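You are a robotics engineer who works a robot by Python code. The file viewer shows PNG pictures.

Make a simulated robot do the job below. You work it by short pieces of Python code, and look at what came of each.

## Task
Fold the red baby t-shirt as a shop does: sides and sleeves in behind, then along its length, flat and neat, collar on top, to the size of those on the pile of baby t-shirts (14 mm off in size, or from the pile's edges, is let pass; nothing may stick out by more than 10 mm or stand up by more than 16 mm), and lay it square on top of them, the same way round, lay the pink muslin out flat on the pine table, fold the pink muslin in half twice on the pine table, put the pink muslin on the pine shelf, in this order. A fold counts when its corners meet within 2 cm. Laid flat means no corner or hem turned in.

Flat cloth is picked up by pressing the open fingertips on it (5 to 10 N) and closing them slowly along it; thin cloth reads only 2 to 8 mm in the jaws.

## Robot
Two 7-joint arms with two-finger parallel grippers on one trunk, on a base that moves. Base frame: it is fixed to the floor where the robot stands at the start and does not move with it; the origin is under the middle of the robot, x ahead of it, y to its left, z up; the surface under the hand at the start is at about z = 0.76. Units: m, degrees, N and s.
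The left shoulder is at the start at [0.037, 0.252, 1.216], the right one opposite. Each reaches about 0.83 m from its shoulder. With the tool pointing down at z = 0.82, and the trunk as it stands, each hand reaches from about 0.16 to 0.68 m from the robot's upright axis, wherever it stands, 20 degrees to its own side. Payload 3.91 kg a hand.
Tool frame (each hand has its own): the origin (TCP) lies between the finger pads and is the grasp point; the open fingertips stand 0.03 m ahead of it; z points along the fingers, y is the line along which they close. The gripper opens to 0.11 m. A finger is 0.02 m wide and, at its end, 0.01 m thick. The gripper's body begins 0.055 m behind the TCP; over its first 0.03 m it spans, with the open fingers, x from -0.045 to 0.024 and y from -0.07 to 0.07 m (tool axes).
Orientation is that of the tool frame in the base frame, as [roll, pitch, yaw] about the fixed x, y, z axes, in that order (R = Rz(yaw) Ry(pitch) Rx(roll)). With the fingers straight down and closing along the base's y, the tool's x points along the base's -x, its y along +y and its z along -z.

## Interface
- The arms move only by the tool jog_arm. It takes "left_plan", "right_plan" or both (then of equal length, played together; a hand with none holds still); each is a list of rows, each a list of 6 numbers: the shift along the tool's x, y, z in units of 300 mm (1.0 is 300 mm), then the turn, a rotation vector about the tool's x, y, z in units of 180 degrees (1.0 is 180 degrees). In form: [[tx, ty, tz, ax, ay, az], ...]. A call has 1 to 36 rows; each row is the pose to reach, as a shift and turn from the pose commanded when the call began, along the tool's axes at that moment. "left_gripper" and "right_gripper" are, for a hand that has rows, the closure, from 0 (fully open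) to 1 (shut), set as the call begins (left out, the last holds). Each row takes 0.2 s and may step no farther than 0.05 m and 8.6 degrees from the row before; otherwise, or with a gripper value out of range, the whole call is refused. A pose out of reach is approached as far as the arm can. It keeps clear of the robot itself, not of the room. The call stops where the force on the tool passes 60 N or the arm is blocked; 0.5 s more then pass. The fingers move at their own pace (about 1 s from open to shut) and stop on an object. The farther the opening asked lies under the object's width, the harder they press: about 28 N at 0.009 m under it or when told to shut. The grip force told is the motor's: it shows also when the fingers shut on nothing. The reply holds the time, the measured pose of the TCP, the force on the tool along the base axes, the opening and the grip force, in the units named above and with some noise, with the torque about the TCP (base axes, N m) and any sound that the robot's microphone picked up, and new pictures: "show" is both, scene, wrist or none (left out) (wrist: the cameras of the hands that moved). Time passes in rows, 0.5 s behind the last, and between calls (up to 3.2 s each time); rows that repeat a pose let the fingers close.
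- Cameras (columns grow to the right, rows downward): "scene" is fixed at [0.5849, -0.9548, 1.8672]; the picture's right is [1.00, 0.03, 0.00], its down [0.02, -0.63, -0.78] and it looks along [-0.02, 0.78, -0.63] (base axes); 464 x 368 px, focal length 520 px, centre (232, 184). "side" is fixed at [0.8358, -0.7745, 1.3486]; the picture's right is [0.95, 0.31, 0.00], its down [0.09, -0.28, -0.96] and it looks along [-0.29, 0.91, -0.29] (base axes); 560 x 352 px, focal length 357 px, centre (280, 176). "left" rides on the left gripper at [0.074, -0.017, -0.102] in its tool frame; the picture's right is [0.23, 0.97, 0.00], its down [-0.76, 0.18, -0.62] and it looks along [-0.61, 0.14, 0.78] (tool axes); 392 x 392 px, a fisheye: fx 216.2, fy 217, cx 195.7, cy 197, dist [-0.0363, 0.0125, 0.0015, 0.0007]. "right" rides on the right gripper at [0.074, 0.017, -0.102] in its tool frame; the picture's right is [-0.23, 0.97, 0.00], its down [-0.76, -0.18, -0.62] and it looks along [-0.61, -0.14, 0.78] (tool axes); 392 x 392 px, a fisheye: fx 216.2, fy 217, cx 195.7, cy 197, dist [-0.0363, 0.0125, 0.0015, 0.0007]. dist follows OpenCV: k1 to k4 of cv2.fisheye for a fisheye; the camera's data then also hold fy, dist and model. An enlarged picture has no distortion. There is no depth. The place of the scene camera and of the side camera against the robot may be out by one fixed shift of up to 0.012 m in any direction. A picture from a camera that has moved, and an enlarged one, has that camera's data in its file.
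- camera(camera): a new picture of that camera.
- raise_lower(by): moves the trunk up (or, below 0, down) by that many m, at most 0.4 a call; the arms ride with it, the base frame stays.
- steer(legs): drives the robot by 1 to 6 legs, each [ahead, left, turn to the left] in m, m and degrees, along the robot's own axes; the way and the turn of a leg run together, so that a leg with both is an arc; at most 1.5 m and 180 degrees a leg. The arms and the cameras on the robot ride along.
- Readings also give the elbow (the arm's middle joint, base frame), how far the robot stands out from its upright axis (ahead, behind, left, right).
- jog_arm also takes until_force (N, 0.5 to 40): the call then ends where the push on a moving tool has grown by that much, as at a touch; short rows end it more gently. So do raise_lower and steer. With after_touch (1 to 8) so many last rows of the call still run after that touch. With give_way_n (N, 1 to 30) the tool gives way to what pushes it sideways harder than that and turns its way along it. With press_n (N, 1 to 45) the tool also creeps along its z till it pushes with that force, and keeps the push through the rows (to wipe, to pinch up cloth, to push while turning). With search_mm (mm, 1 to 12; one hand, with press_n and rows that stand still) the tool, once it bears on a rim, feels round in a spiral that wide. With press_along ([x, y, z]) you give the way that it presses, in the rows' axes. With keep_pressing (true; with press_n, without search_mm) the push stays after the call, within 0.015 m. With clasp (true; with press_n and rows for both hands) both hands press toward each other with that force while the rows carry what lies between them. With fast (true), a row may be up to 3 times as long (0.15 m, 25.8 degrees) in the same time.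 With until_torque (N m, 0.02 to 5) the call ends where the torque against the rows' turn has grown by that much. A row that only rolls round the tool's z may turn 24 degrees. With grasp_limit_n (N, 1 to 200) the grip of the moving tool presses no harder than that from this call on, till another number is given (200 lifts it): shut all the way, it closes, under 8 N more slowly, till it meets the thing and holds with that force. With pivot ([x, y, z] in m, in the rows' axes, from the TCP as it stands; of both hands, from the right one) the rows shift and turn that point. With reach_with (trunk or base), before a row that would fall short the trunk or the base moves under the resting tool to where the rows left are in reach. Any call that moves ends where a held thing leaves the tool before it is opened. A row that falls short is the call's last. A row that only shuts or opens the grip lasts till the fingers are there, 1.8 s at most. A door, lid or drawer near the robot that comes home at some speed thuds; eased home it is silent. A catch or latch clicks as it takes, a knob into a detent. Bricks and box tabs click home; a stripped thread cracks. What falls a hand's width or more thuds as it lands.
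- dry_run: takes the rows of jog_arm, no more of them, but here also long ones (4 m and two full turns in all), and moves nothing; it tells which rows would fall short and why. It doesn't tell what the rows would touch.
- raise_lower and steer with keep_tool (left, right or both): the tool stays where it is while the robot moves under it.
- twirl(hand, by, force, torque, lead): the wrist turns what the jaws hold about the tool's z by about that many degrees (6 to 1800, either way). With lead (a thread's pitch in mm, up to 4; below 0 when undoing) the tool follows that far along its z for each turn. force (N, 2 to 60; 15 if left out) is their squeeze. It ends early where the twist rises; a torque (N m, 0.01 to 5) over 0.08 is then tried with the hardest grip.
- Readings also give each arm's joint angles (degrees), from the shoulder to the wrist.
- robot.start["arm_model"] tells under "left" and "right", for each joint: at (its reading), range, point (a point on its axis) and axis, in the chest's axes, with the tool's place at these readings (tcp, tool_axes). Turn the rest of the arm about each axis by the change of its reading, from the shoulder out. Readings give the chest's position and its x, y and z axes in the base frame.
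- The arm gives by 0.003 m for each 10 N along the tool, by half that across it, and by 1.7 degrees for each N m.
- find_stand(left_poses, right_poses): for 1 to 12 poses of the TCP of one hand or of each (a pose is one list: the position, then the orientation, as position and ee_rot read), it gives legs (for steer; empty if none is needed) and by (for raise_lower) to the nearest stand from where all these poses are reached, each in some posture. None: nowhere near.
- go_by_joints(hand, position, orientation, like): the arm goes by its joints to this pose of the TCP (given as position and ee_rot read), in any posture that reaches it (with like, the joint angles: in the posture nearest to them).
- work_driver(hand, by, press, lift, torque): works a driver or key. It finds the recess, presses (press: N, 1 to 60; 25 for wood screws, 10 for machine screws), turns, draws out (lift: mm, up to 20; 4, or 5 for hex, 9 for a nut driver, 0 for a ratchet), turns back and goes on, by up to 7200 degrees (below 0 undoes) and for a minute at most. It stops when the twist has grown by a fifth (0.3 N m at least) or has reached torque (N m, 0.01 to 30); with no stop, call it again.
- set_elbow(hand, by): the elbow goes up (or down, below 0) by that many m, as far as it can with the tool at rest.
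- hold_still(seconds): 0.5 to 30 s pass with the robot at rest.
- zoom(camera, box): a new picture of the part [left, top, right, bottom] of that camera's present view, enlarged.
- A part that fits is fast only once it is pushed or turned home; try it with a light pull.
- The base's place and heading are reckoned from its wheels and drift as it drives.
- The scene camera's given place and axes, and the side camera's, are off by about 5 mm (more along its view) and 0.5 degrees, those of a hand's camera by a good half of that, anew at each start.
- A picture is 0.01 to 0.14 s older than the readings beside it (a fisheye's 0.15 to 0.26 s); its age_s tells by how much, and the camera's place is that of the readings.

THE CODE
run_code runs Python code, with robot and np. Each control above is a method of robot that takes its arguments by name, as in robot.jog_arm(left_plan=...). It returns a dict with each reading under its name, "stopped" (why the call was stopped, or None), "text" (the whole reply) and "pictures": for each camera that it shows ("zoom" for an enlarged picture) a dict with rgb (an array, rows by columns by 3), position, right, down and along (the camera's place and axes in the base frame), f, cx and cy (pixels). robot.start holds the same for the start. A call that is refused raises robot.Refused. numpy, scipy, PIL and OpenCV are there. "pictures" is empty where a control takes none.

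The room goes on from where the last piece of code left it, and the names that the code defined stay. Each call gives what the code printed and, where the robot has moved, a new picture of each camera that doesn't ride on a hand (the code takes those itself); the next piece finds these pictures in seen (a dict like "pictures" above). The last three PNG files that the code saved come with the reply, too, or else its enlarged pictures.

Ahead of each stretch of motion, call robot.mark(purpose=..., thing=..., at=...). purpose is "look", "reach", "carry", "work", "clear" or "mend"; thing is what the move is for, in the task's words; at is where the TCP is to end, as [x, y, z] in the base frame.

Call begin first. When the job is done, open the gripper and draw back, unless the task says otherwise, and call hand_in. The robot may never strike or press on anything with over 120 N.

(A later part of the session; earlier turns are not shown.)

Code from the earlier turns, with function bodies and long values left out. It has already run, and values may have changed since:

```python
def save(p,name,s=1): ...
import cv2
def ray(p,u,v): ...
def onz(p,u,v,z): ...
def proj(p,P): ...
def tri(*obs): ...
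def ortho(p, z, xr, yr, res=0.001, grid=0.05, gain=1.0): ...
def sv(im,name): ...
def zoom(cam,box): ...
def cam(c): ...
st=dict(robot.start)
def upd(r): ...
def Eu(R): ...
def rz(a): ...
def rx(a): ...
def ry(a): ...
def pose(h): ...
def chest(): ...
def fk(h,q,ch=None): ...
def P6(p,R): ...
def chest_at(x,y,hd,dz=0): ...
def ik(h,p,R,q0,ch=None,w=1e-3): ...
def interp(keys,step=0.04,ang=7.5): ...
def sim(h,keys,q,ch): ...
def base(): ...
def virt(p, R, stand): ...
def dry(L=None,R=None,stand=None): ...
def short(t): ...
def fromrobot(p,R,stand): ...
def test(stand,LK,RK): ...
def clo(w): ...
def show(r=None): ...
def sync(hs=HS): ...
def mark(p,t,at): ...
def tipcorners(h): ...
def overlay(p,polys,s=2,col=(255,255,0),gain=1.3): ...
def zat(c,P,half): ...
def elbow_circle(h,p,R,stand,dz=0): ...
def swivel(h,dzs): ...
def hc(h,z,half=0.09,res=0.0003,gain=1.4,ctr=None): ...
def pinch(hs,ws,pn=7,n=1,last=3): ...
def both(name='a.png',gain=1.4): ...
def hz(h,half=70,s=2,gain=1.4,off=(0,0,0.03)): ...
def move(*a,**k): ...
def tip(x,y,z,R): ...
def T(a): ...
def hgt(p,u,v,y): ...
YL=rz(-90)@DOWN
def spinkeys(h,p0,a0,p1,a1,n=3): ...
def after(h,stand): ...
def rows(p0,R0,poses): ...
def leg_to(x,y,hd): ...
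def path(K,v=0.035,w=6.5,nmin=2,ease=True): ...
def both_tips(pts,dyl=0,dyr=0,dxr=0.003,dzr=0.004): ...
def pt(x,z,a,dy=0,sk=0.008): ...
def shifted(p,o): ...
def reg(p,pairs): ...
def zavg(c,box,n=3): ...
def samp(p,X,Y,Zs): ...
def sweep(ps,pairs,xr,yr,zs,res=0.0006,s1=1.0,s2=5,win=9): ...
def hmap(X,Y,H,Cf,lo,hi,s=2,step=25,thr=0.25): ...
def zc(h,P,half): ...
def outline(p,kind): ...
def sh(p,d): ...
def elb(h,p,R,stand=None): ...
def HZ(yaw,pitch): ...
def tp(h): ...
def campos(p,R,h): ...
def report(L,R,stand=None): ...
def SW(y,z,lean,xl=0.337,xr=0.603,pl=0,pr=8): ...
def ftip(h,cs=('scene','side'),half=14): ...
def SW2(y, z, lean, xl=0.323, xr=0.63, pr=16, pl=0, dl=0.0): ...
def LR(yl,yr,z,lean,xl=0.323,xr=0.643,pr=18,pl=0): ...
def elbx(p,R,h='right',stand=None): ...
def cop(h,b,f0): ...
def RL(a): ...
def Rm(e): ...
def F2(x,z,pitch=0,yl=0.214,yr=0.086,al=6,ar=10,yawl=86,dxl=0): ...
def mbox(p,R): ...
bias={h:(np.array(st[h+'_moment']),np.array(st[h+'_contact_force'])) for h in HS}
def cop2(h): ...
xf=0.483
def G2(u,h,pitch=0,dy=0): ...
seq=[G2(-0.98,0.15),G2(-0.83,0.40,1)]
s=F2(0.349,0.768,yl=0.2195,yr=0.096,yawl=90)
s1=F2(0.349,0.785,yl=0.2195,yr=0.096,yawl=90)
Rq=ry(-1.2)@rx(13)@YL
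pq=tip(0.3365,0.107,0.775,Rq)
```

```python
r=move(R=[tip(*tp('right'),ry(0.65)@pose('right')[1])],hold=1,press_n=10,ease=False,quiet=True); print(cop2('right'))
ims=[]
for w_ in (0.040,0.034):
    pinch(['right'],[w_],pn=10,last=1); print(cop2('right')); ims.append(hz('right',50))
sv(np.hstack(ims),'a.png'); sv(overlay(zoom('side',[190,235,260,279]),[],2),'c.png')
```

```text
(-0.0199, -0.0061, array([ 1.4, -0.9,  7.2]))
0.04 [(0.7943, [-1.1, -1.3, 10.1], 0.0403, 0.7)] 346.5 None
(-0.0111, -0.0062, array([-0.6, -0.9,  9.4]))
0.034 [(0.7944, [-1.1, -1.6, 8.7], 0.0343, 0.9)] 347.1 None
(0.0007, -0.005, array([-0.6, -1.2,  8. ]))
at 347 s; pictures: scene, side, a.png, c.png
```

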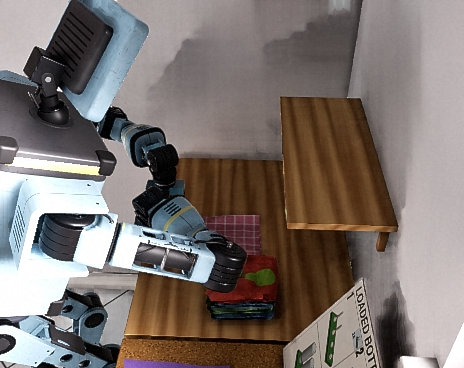

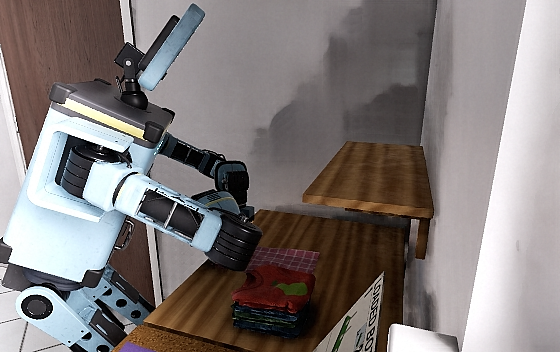

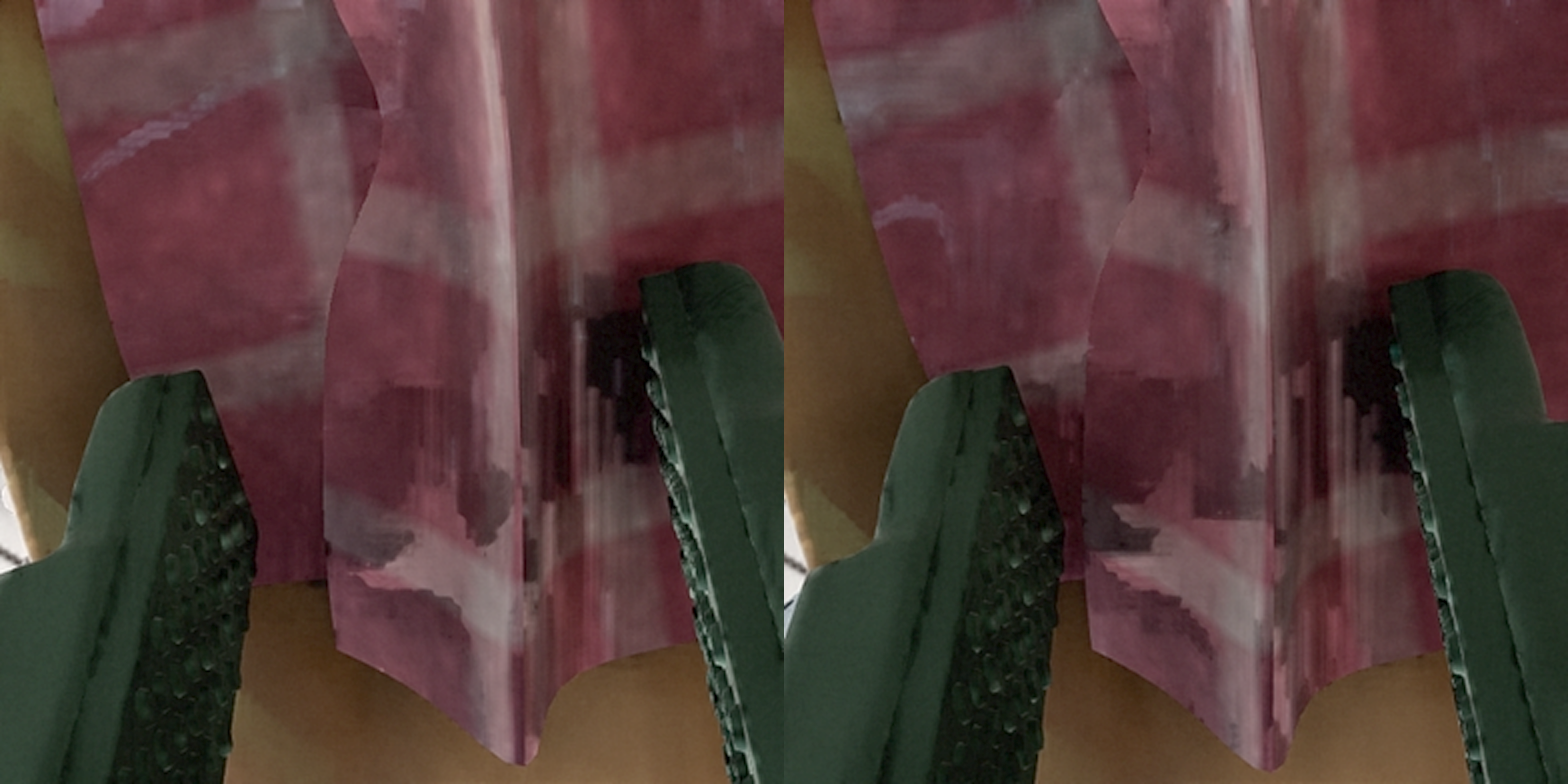

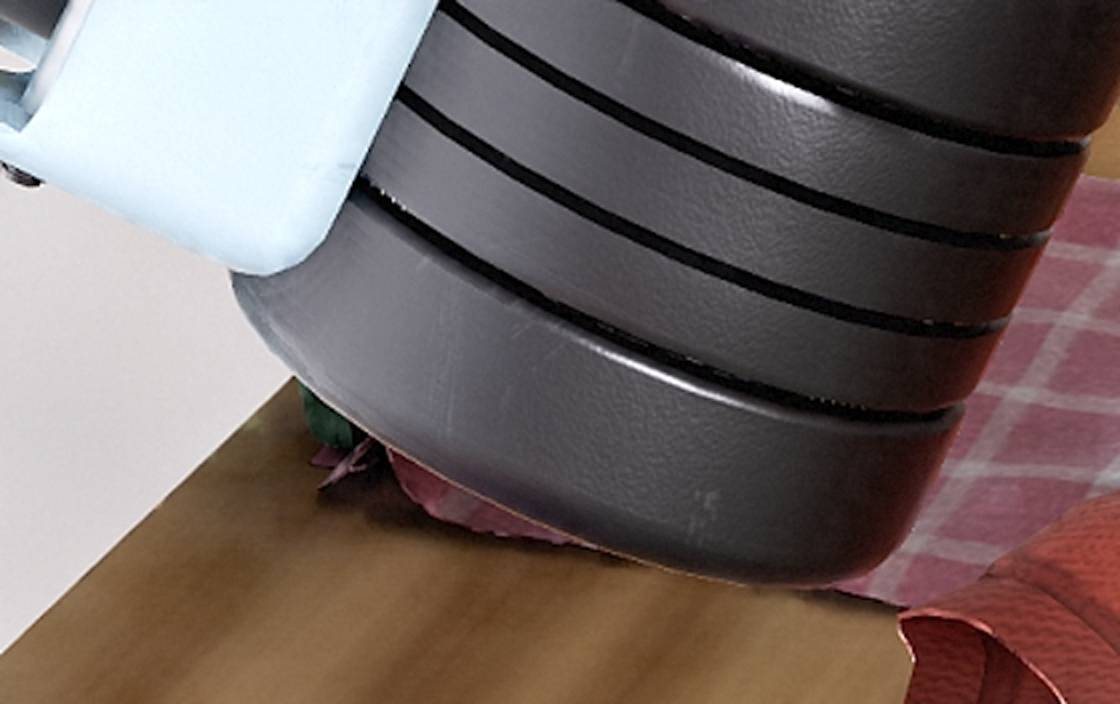

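```python
pinch(['right'],[0.026,0.018,0.0],pn=9,last=1)
i1=hz('right',50)
def G3(u,h,pitch=0,dyl=0,dyr=0,xf=0.478,rl=0.135,rr=0.120):
    return tip(xf+u*rl,0.2195+dyl,0.762+h*rl,ry(-pitch)@rx(-6)@YL),tip(xf-0.014*(1-abs(u+1)/1.0 if u<0 else 0)*0+u*rr+(-0.021*max(0,-u)),0.108+dyr,0.766+h*rr,ry(-pitch)@rx(13)@YL)
mark('work','pink muslin (second fold)',(0.60,0.10,0.80))
seq=[G3(-0.96,0.17),G3(-0.82,0.42,1)]
r=move(L=[s[0] for s in seq],R=[s[1] for s in seq],v=0.018)
sv(np.hstack([hz('left',70),hz('right',70)]),'a.png')
sv(overlay(zoom('side',[180,210,300,285]),[],2),'c.png')
```

```text
0.026 [(0.7941, [-0.4, -1.1, 10.6], 0.0252, 0.0)] 348.1 None
0.018 [(0.7941, [-0.3, -0.1, 7.9], 0.0175, 0.7)] 348.8 None
0.0 [(0.7943, [-1.3, 1.0, 7.0], 0.0049, 3.2)] 354.2 None
left [0.3663, 0.223, 0.8461] [179.2, 6.1, 90.1] F [-0.2, 0.3, 0.2] w 0.0024 g 6.4 elb [0.1612, 0.4701, 0.9829] q [85.1, 27.4, -73.7, 115.7, -112.1, 96.7, 143.9]
right [0.3622, 0.1012, 0.8423] [179.2, -12.5, 90.0] F [-0.5, -0.5, 0.4] w 0.0028 g 28.3 elb [0.5431, -0.188, 1.038] q [98.4, 27.7, -95.3, 130.3, -120.2, 81.3, 42.3]
t 355.9 base [0.0499, -0.0178, 28.7] chest [0.0894, 0.0003, 1.1464] out [0.46, 0.29, 0.45, 0.44] stopped None
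left joints allow a turn about the tool's z of: [320.0, -40.0]
right joints allow a turn about the tool's z of: [160.0, -260.0]
stops so far: 1
at 356 s; pictures: scene, side, a.png, c.png
```

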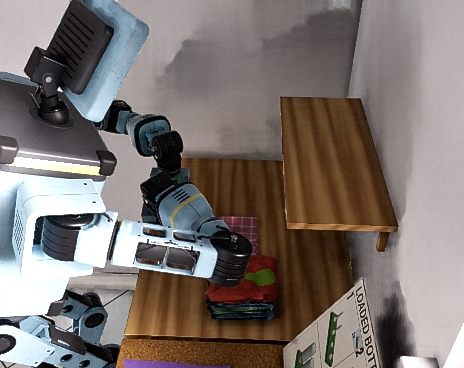

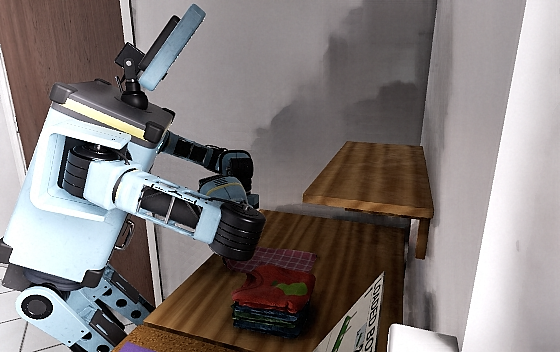

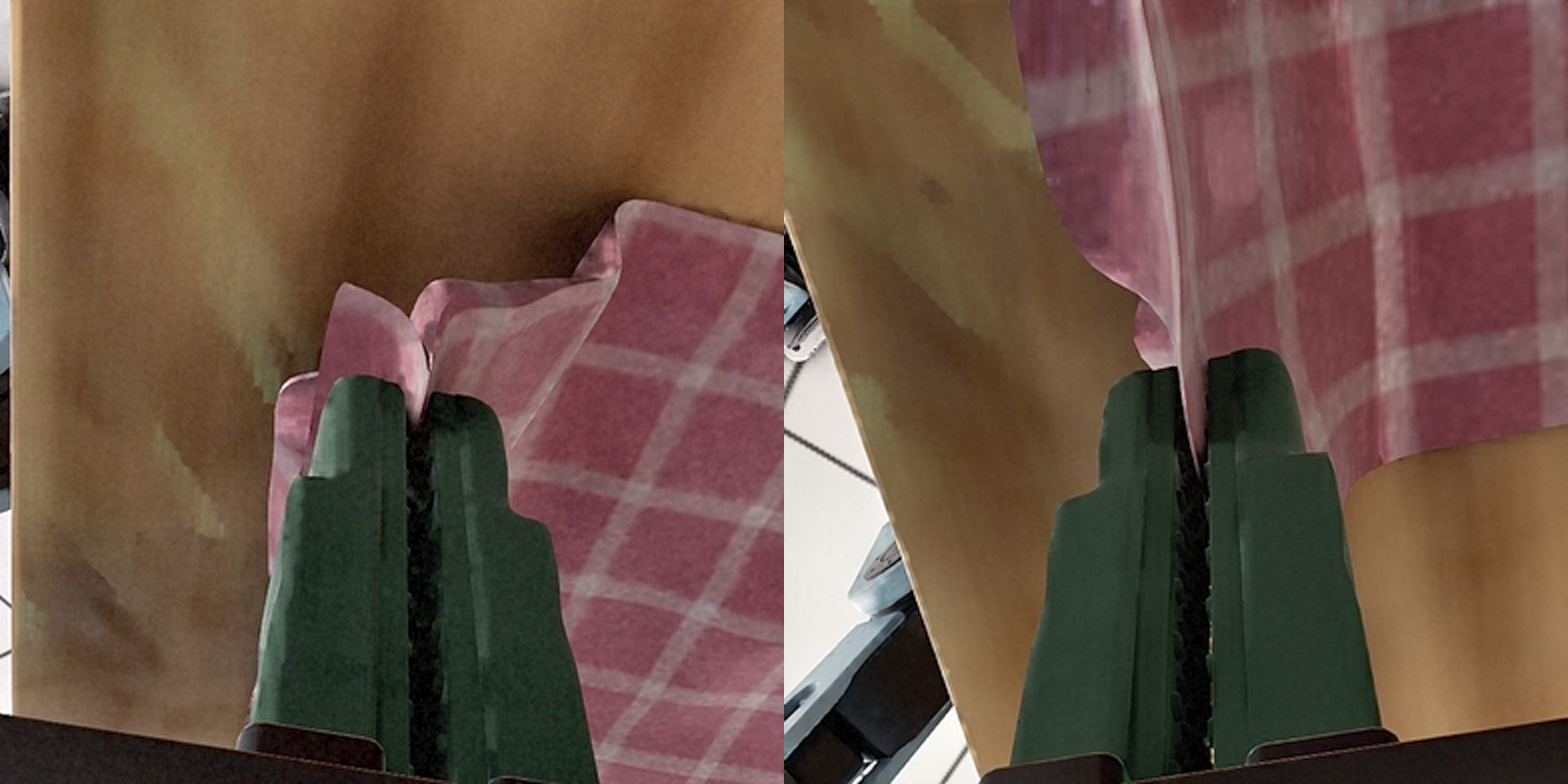

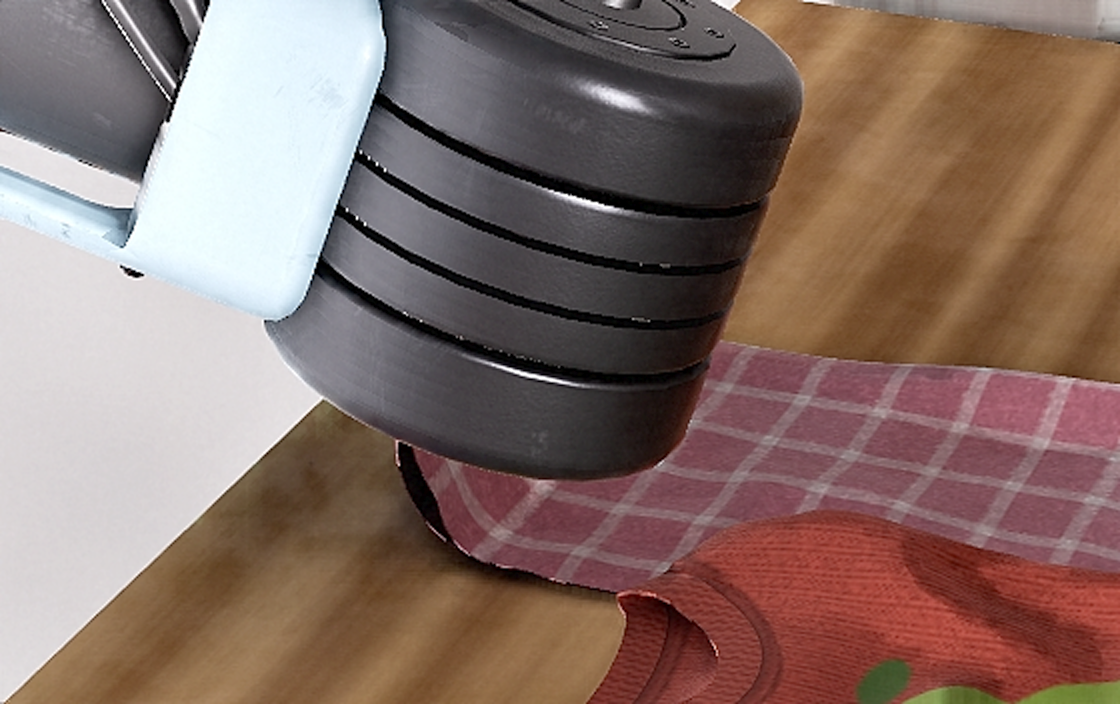

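```python
B=zavg('side',[270,235,340,279],3); sv(overlay(B,[],2),'c.png')
A=zavg('scene',[215,200,285,256],3); sv(overlay(A,[],2),'b.png')
sv(hc('left',0.763,0.16,0.0004,ctr=(0.48,0.17,0)),'a.png')
```

```text
at 356 s; pictures: c.png, b.png, a.png
```

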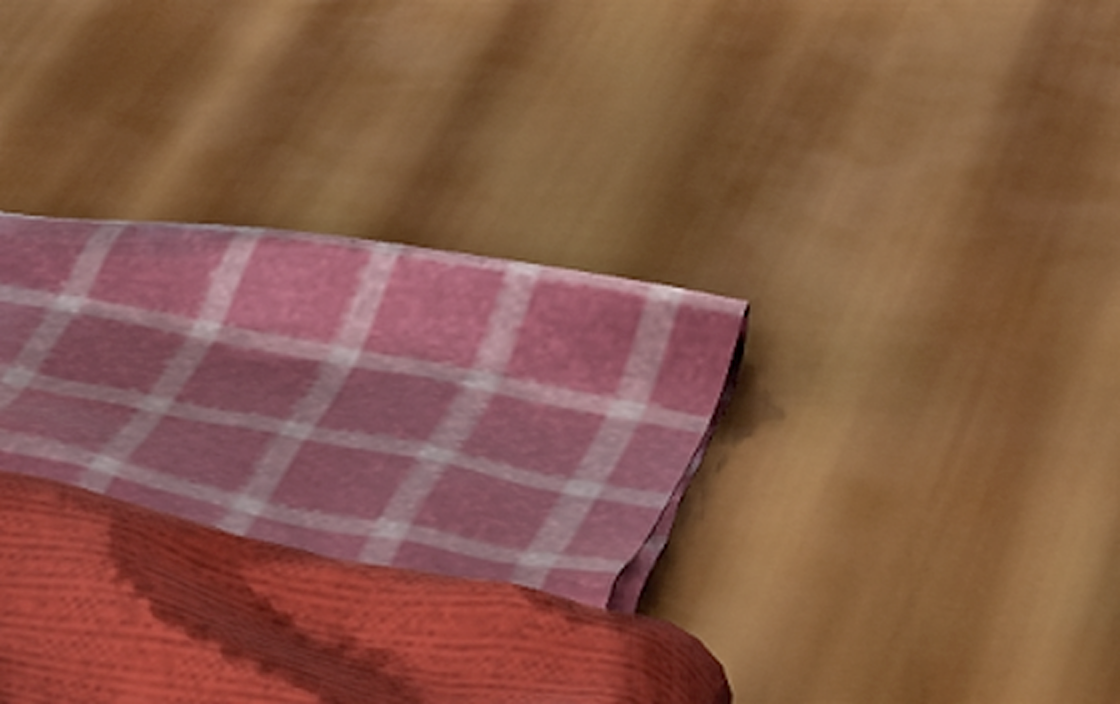

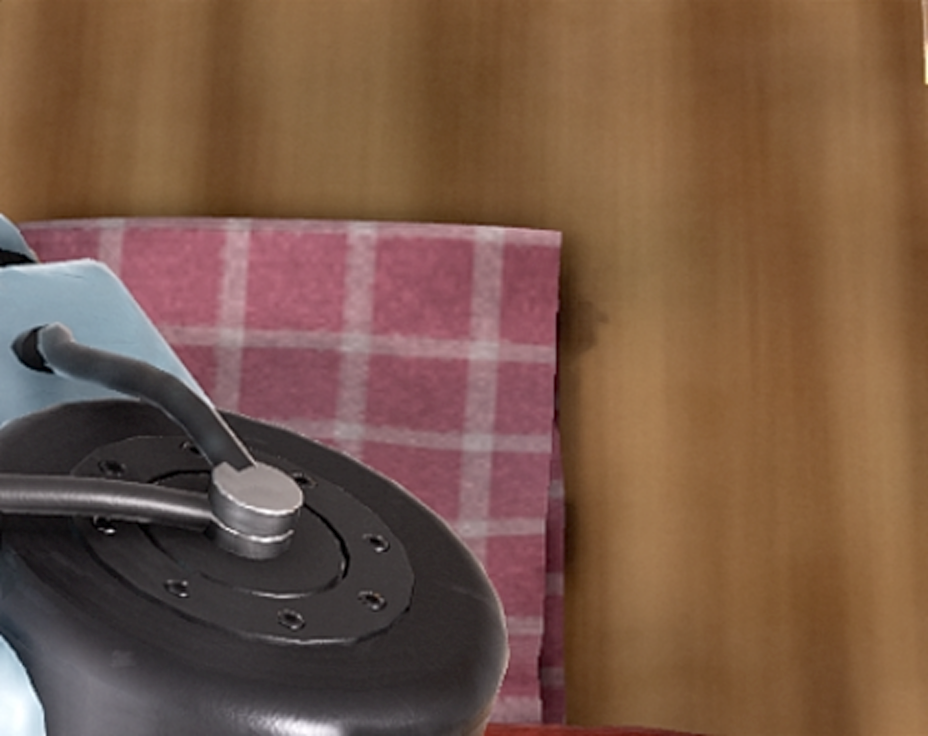

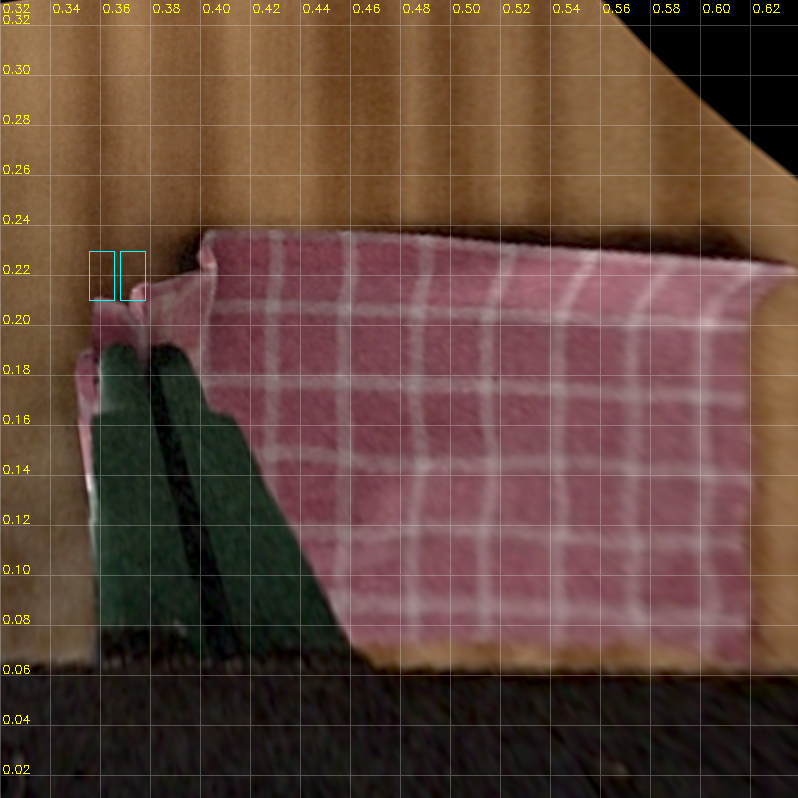

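```python
import inspect
print(pose('left'),pose('right'),tp('left'),tp('right'))
```

```text
(array([0.3663, 0.223 , 0.8461]), array([[-0.00173545,  0.99989841,  0.01414761],
       [ 0.99433643,  0.00322883, -0.10622918],
       [-0.10626407,  0.01388313, -0.99424102]])) (array([0.3622, 0.1012, 0.8423]), array([[ 2.48932819e-16,  9.99902524e-01,  1.39621803e-02],
       [ 9.76296007e-01, -3.02196892e-03,  2.16418516e-01],
       [ 2.16439614e-01,  1.36312209e-02, -9.76200842e-01]])) [0.36672443 0.21981312 0.81627277] [0.36261887 0.10769256 0.81301397]
at 356 s; pictures: none, as the robot has not moved
```

```python
a=overlay(zavg('side',[150,190,330,304]),[],2)
b=overlay(zavg('scene',[130,170,300,305]),[],2)
print(a.shape,b.shape)
cv2.imwrite('a.png',a[...,::-1]); cv2.imwrite('b.png',b[...,::-1])
c=np.hstack([cam('left')['rgb'],cam('right')['rgb']]); cv2.imwrite('c.png',cv2.resize(c,None,fx=1.6,fy=1.6)[...,::-1])
```

```text
(704, 1120, 3) (736, 928, 3)
at 356 s; pictures: a.png, b.png, c.png
```

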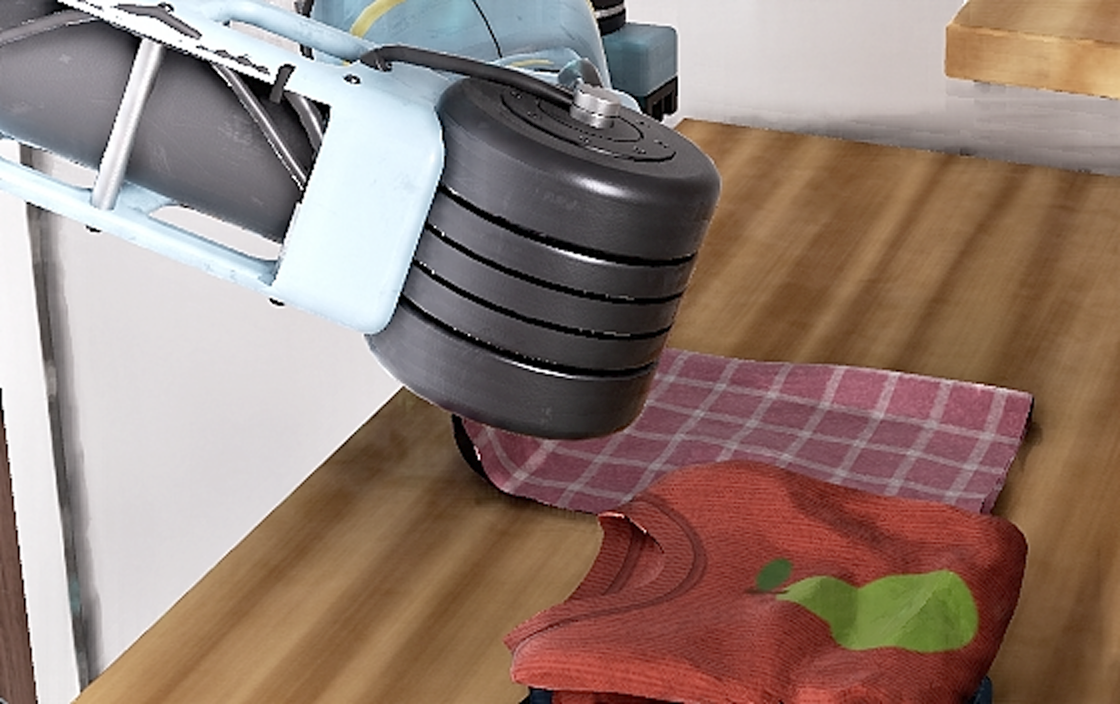

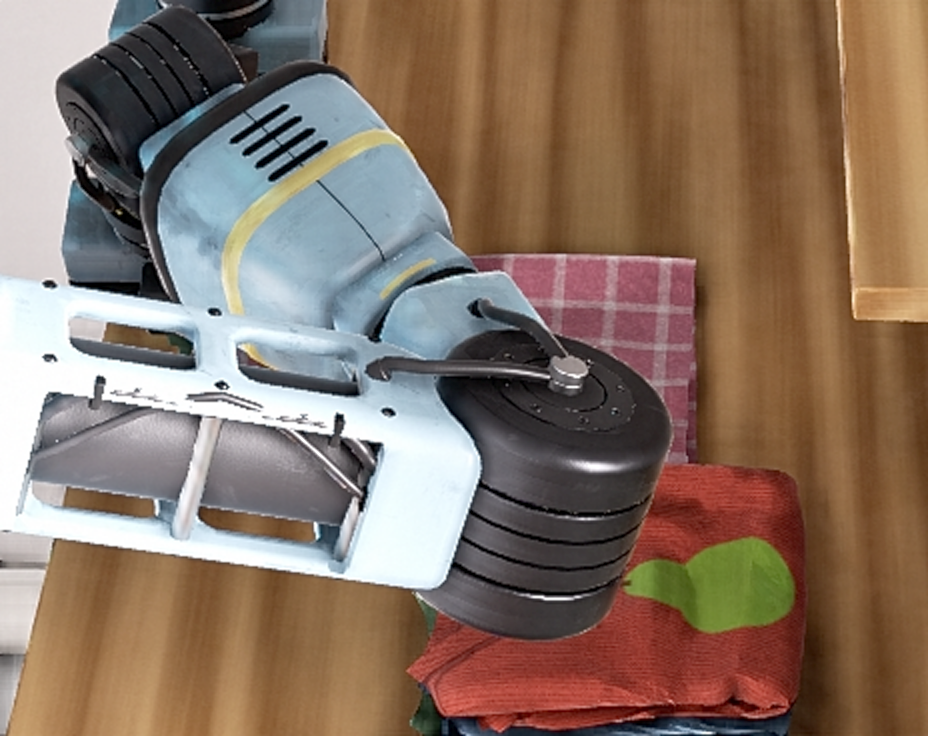

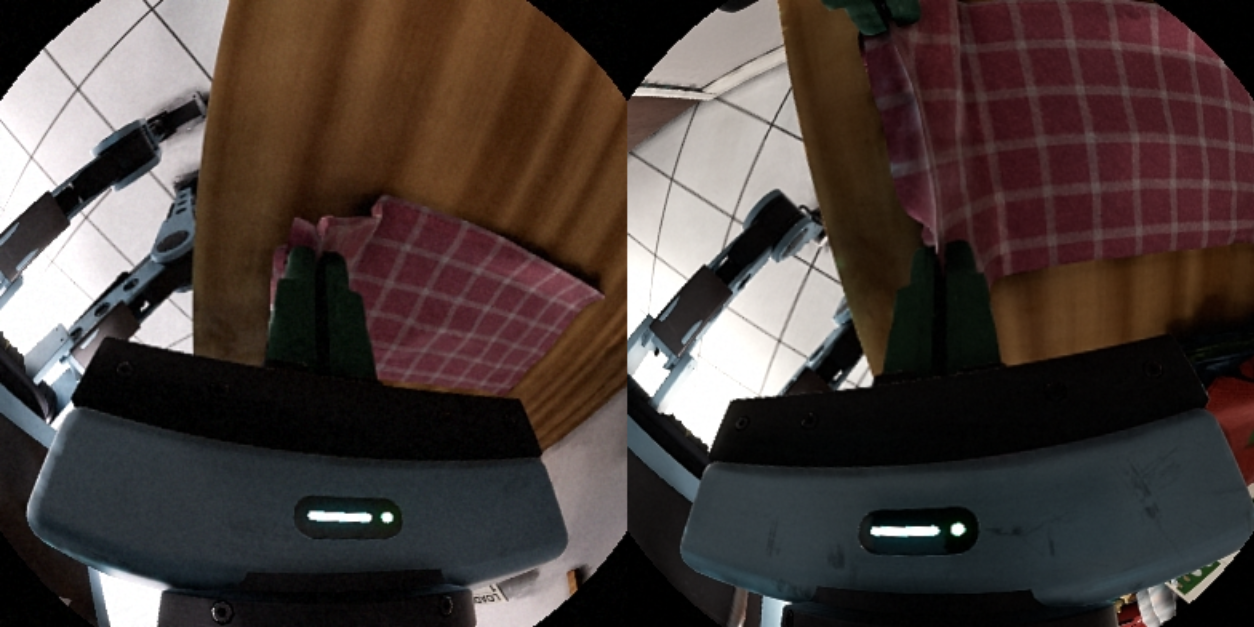

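```python
def PL(x,y,z,p=0,lean=-6): return tip(x,y,z,ry(-p)@rx(lean)@YL)
def PR(x,y,z,p=0,lean=13): return tip(x,y,z,ry(-p)@rx(lean)@YL)
L=[PL(0.395,0.2195,0.848,1),PL(0.452,0.2195,0.866,0),PL(0.51,0.219,0.852,0),PL(0.548,0.219,0.818,2),PL(0.575,0.219,0.778,5)]
R=[PR(0.393,0.108,0.843,1),PR(0.449,0.107,0.860,0),PR(0.503,0.106,0.848,0),PR(0.540,0.105,0.816,2),PR(0.565,0.104,0.785,5)]
report(L,R)
print([elbx(*k) for k in R]); print(st['right_elbow'] if 'right_elbow' in st else [k for k in st if 'elbow' in k])
print({k:v for k,v in st.items() if k not in('text','pictures')})
```

```text
tips 0.112 cams 0.163 wrists 0.184 L (0.412, 0.484) R 0.328 camL [0.38 0.32 0.98] camR [0.41 0.16 1.  ] wR [0.39 0.06 1.06]
tips 0.113 cams 0.164 wrists 0.185 L (0.469, 0.456) R 0.357 camL [0.44 0.32 0.99] camR [0.47 0.16 1.01] wR [0.45 0.06 1.07]
tips 0.113 cams 0.164 wrists 0.186 L (0.529, 0.42) R 0.395 camL [0.49 0.32 0.98] camR [0.52 0.16 1.  ] wR [0.5  0.06 1.06]
tips 0.114 cams 0.165 wrists 0.187 L (0.564, 0.391) R 0.423 camL [0.53 0.32 0.95] camR [0.55 0.16 0.97] wR [0.53 0.06 1.03]
tips 0.116 cams 0.167 wrists 0.188 L (0.588, 0.367) R 0.441 camL [0.55 0.32 0.9 ] camR [0.57 0.16 0.94] wR [0.55 0.05 1.  ]
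every row is in reach
[array([ 0.555, -0.2  ,  1.091]), array([ 0.556, -0.231,  1.102]), array([ 0.554, -0.246,  1.096]), array([ 0.551, -0.249,  1.079]), array([ 0.548, -0.248,  1.062])]
[0.5431, -0.188, 1.038]
{'stopped': None, 'clock': 355.9, 'left_position': [0.3663, 0.223, 0.8461], 'left_ee_rot': [179.2, 6.1, 90.1], 'left_contact_force': [-0.2, 0.3, 0.2], 'left_moment': [-0.06, -0.04, 0.0], 'left_gripper_width': 0.0024, 'left_grip_force': 6.4, 'left_joint angles': [85.1, 27.4, -73.7, 115.7, -112.1, 96.7, 143.9], 'left_elbow': [0.1612, 0.4701, 0.9829], 'right_position': [0.3622, 0.1012, 0.8423], 'right_ee_rot': [179.2, -12.5, 90.0], 'right_contact_force': [-0.5, -0.5, 0.4], 'right_moment': [0.06, -0.07, -0.01], 'right_gripper_width': 0.0028, 'right_grip_force': 28.3, 'right_joint angles': [98.4, 27.7, -95.3, 130.3, -120.2, 81.3, 42.3], 'right_elbow': [0.5431, -0.188, 1.038], 'trunk travel left (down, up)': [-0.401, 0.113], 'robot x, y, heading': [0.0499, -0.0178, 28.7], 'stands out': [0.46, 0.29, 0.45, 0.44], 'chest position': [0.0894, 0.0003, 1.1464], 'chest axes': [[0.7868, 0.4231, -0.4495], [-0.4736, 0.8807, 0.0], [0.3959, 0.2129, 0.8933]], 'arm_model': {'left': {'at': [153.34, 48.88, -83.35, 129.1, -39.37, 99.99, -93.13], 'range': [[-66.0, 170.0], [-23.0, 147.0], [-147.0, 147.0], [2.0, 144.0], [-164.0, 164.0], [-115.0, 115.0], [-172.0, 172.0]], 'point': [[0.02, 0.182, 0.0], [0.02, 0.252, 0.0], [0.0495, 0.3272, 0.0587], [0.1252, 0.4831, 0.2172], [0.1359, 0.3918, 0.2631], [0.1346, 0.1866, 0.3025], [0.1508, 0.1861, 0.2499]], 'axis': [[0.0, -1.0, 0.0], [-0.8937, 0.0, 0.4487], [-0.2951, -0.7533, -0.5877], [0.9268, -0.0761, -0.3677], [0.0059, 0.982, -0.1886], [0.9547, 0.0506, 0.2934], [-0.2942, 0.0086, 0.9557]], 'slides': [False, False, False, False, False, False, False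], 'tcp': [0.1905, 0.185, 0.1209], 'tool_axes': [[-0.9557, 0.0039, -0.2942], [0.0063, 1.0, -0.007], [0.2942, -0.0086, -0.9557]]}, 'right': {'at': [145.5, 23.48, -82.78, 111.02, -48.8, 96.36, -87.37], 'range': [[-66.0, 170.0], [-23.0, 147.0], [-147.0, 147.0], [2.0, 144.0], [-164.0, 164.0], [-115.0, 115.0], [-172.0, 172.0]], 'point': [[0.02, -0.182, 0.0], [0.02, -0.252, 0.0], [0.0719, -0.2918, 0.0755], [0.1965, -0.3573, 0.2635], [0.2051, -0.2611, 0.2987], [0.1896, -0.0538, 0.3194], [0.2059, -0.0535, 0.2669]], 'axis': [[0.0, -1.0, 0.0], [0.8241, 0.0, -0.5664], [0.5195, -0.3984, 0.7559], [-0.8459, -0.1152, 0.5207], [-0.074, 0.9923, 0.0994], [-0.9546, -0.0416, -0.295], [0.295, 0.0061, -0.9555]], 'slides': [False, False, False, False, False, False, False], 'tcp': [0.2457, -0.0527, 0.1379], 'tool_axes': [[-0.9555, 0.0043, -0.2949], [0.0023, 1.0, 0.0071], [0.295, 0.0061, -0.9555]]}}, "left joints allow a turn about the tool's z of": [320.0, -40.0], "right joints allow a turn about the tool's z of": [160.0, -260.0], 'stops so far': 1, 'stopped in leg 1': "the robot was blocked (the scanner: something stands in the base's way); the commanded pose is now the measured one", 'left_mean force': [0.35, -0.44, 7.06], 'right_mean force': [0.52, -2.19, 11.19]}
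at 356 s; pictures: scene, side
```

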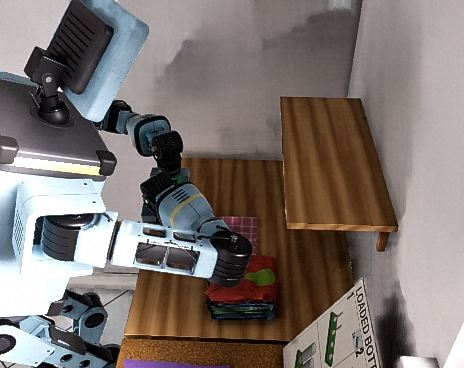

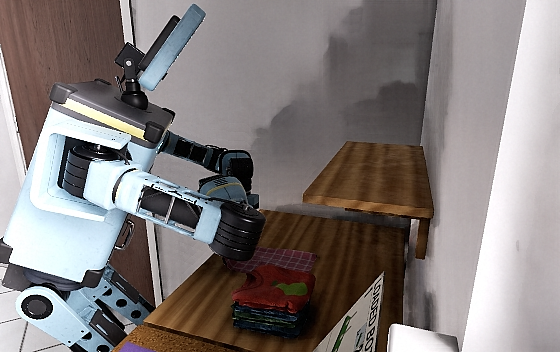

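```python
L=[PL(0.395,0.2195,0.848,1),PL(0.452,0.2195,0.866,0),PL(0.51,0.219,0.852,-1),PL(0.548,0.219,0.818,-2)]
R=[PR(0.393,0.108,0.843,0),PR(0.449,0.107,0.860,-4),PR(0.503,0.106,0.848,-8),PR(0.540,0.105,0.816,-12)]
report(L,R); print([elbx(*k) for k in R])
mark('work','pink muslin',L[-1][0])
r=move(L=L,R=R,v=0.022)
a=overlay(zavg('side',[150,190,330,304]),[],2)
b=overlay(zavg('scene',[130,170,300,305]),[],2)
sv(a,'a.png'); sv(b,'b.png'); both('c.png')
```

```text
tips 0.112 cams 0.164 wrists 0.184 L (0.412, 0.484) R 0.33 camL [0.38 0.32 0.98] camR [0.41 0.16 1.  ] wR [0.39 0.06 1.06]
tips 0.113 cams 0.166 wrists 0.186 L (0.469, 0.456) R 0.367 camL [0.44 0.32 0.99] camR [0.48 0.16 1.01] wR [0.46 0.06 1.07]
tips 0.113 cams 0.168 wrists 0.187 L (0.532, 0.417) R 0.417 camL [0.5  0.32 0.98] camR [0.54 0.16 1.  ] wR [0.53 0.06 1.06]
tips 0.114 cams 0.170 wrists 0.189 L (0.579, 0.377) R 0.463 camL [0.54 0.32 0.95] camR [0.59 0.16 0.96] wR [0.58 0.06 1.03]
every row is in reach
[array([ 0.555, -0.202,  1.091]), array([ 0.556, -0.236,  1.102]), array([ 0.554, -0.25 ,  1.095]), array([ 0.551, -0.247,  1.077])]
left [0.5492, 0.2207, 0.8479] [-178.3, 5.7, 89.8] F [-0.5, -0.9, 0.3] w 0.0024 g 6.3 elb [0.272, 0.363, 1.029] q [96.1, 1.7, -73.2, 62.6, -109.7, 92.7, 118.7]
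right [0.5463, 0.098, 0.8451] [-168.1, -13.1, 87.3] F [-0.2, 0.6, 0.4] w 0.0028 g 27.8 elb [0.5468, -0.2511, 1.0581] q [99.5, 38.8, -85.9, 99.0, -92.0, 72.4, -2.5]
t 358.8 base [0.0498, -0.0178, 28.7] chest [0.0892, 0.0001, 1.1466] out [0.62, 0.29, 0.32, 0.51] stopped None
left joints allow a turn about the tool's z of: [290.0, -70.0]
right joints allow a turn about the tool's z of: [170.0, -160.0]
stops so far: 1
at 359 s; pictures: scene, side, a.png, b.png, c.png
```

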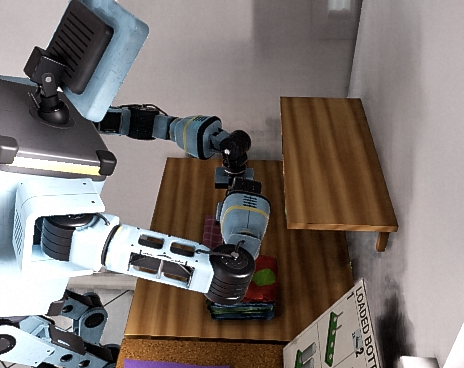

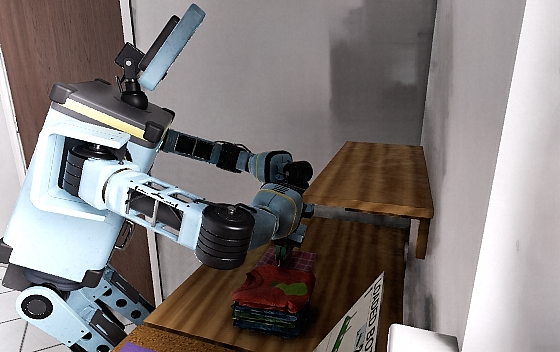

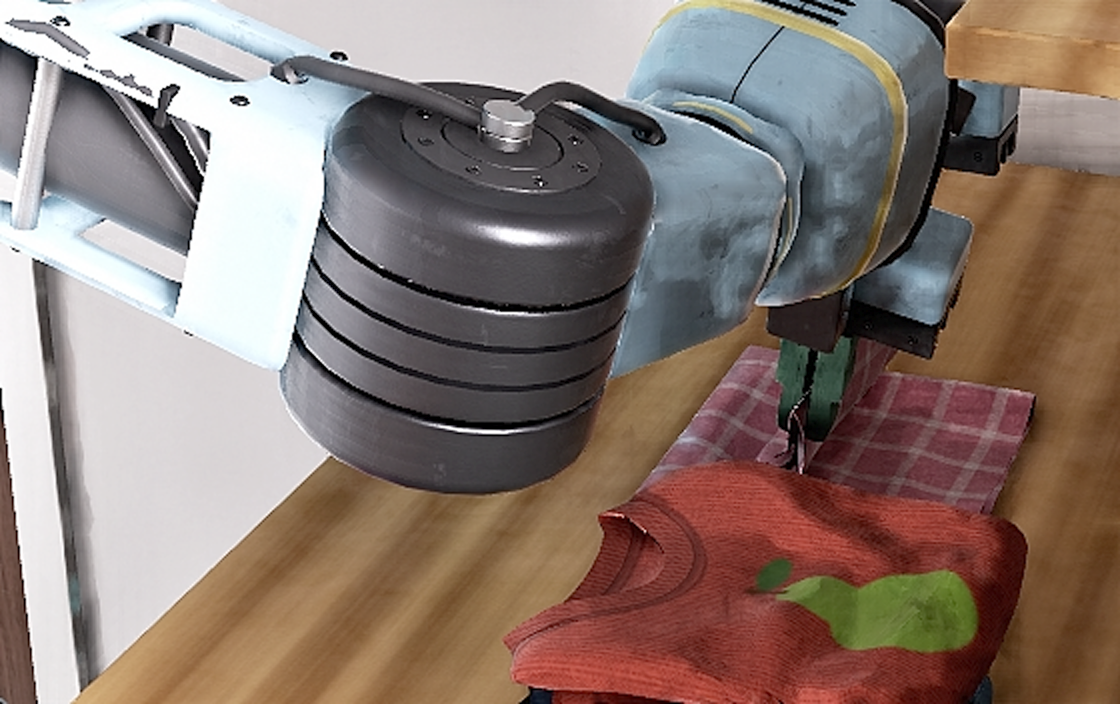

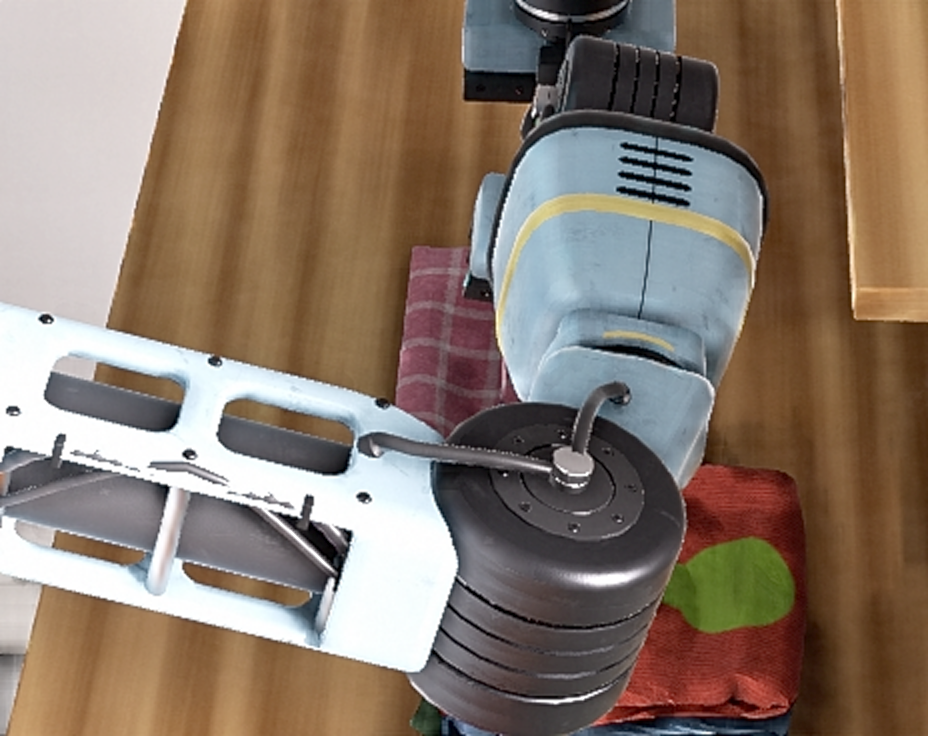

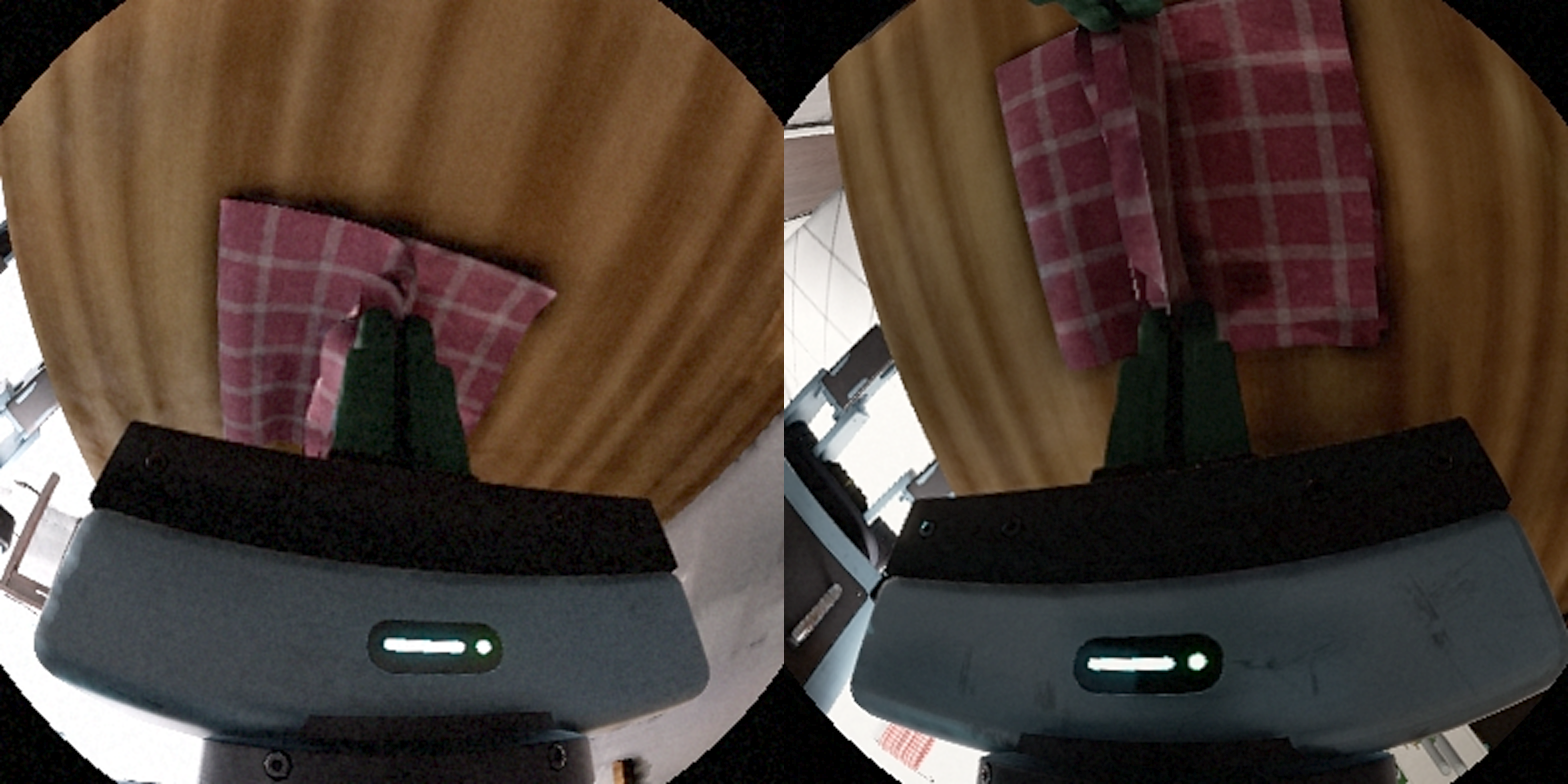

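```python
ctr=np.array([0.54,0.16,0])
a=hc('left',0.768,0.13,0.0003,ctr=ctr); b=hc('right',0.768,0.13,0.0003,ctr=ctr)
sv(np.hstack([a,b]),'a.png')
sv(np.hstack([hz('left',60,2),hz('right',75,2,off=(0.04,0,0.05))]),'b.png')
sv(zat('side',np.array([0.545,0.11,0.80]),0.06) if False else overlay(zavg('side',[255,235,315,275]),[],2),'c.png')
```

```text
at 359 s; pictures: a.png, b.png, c.png
```

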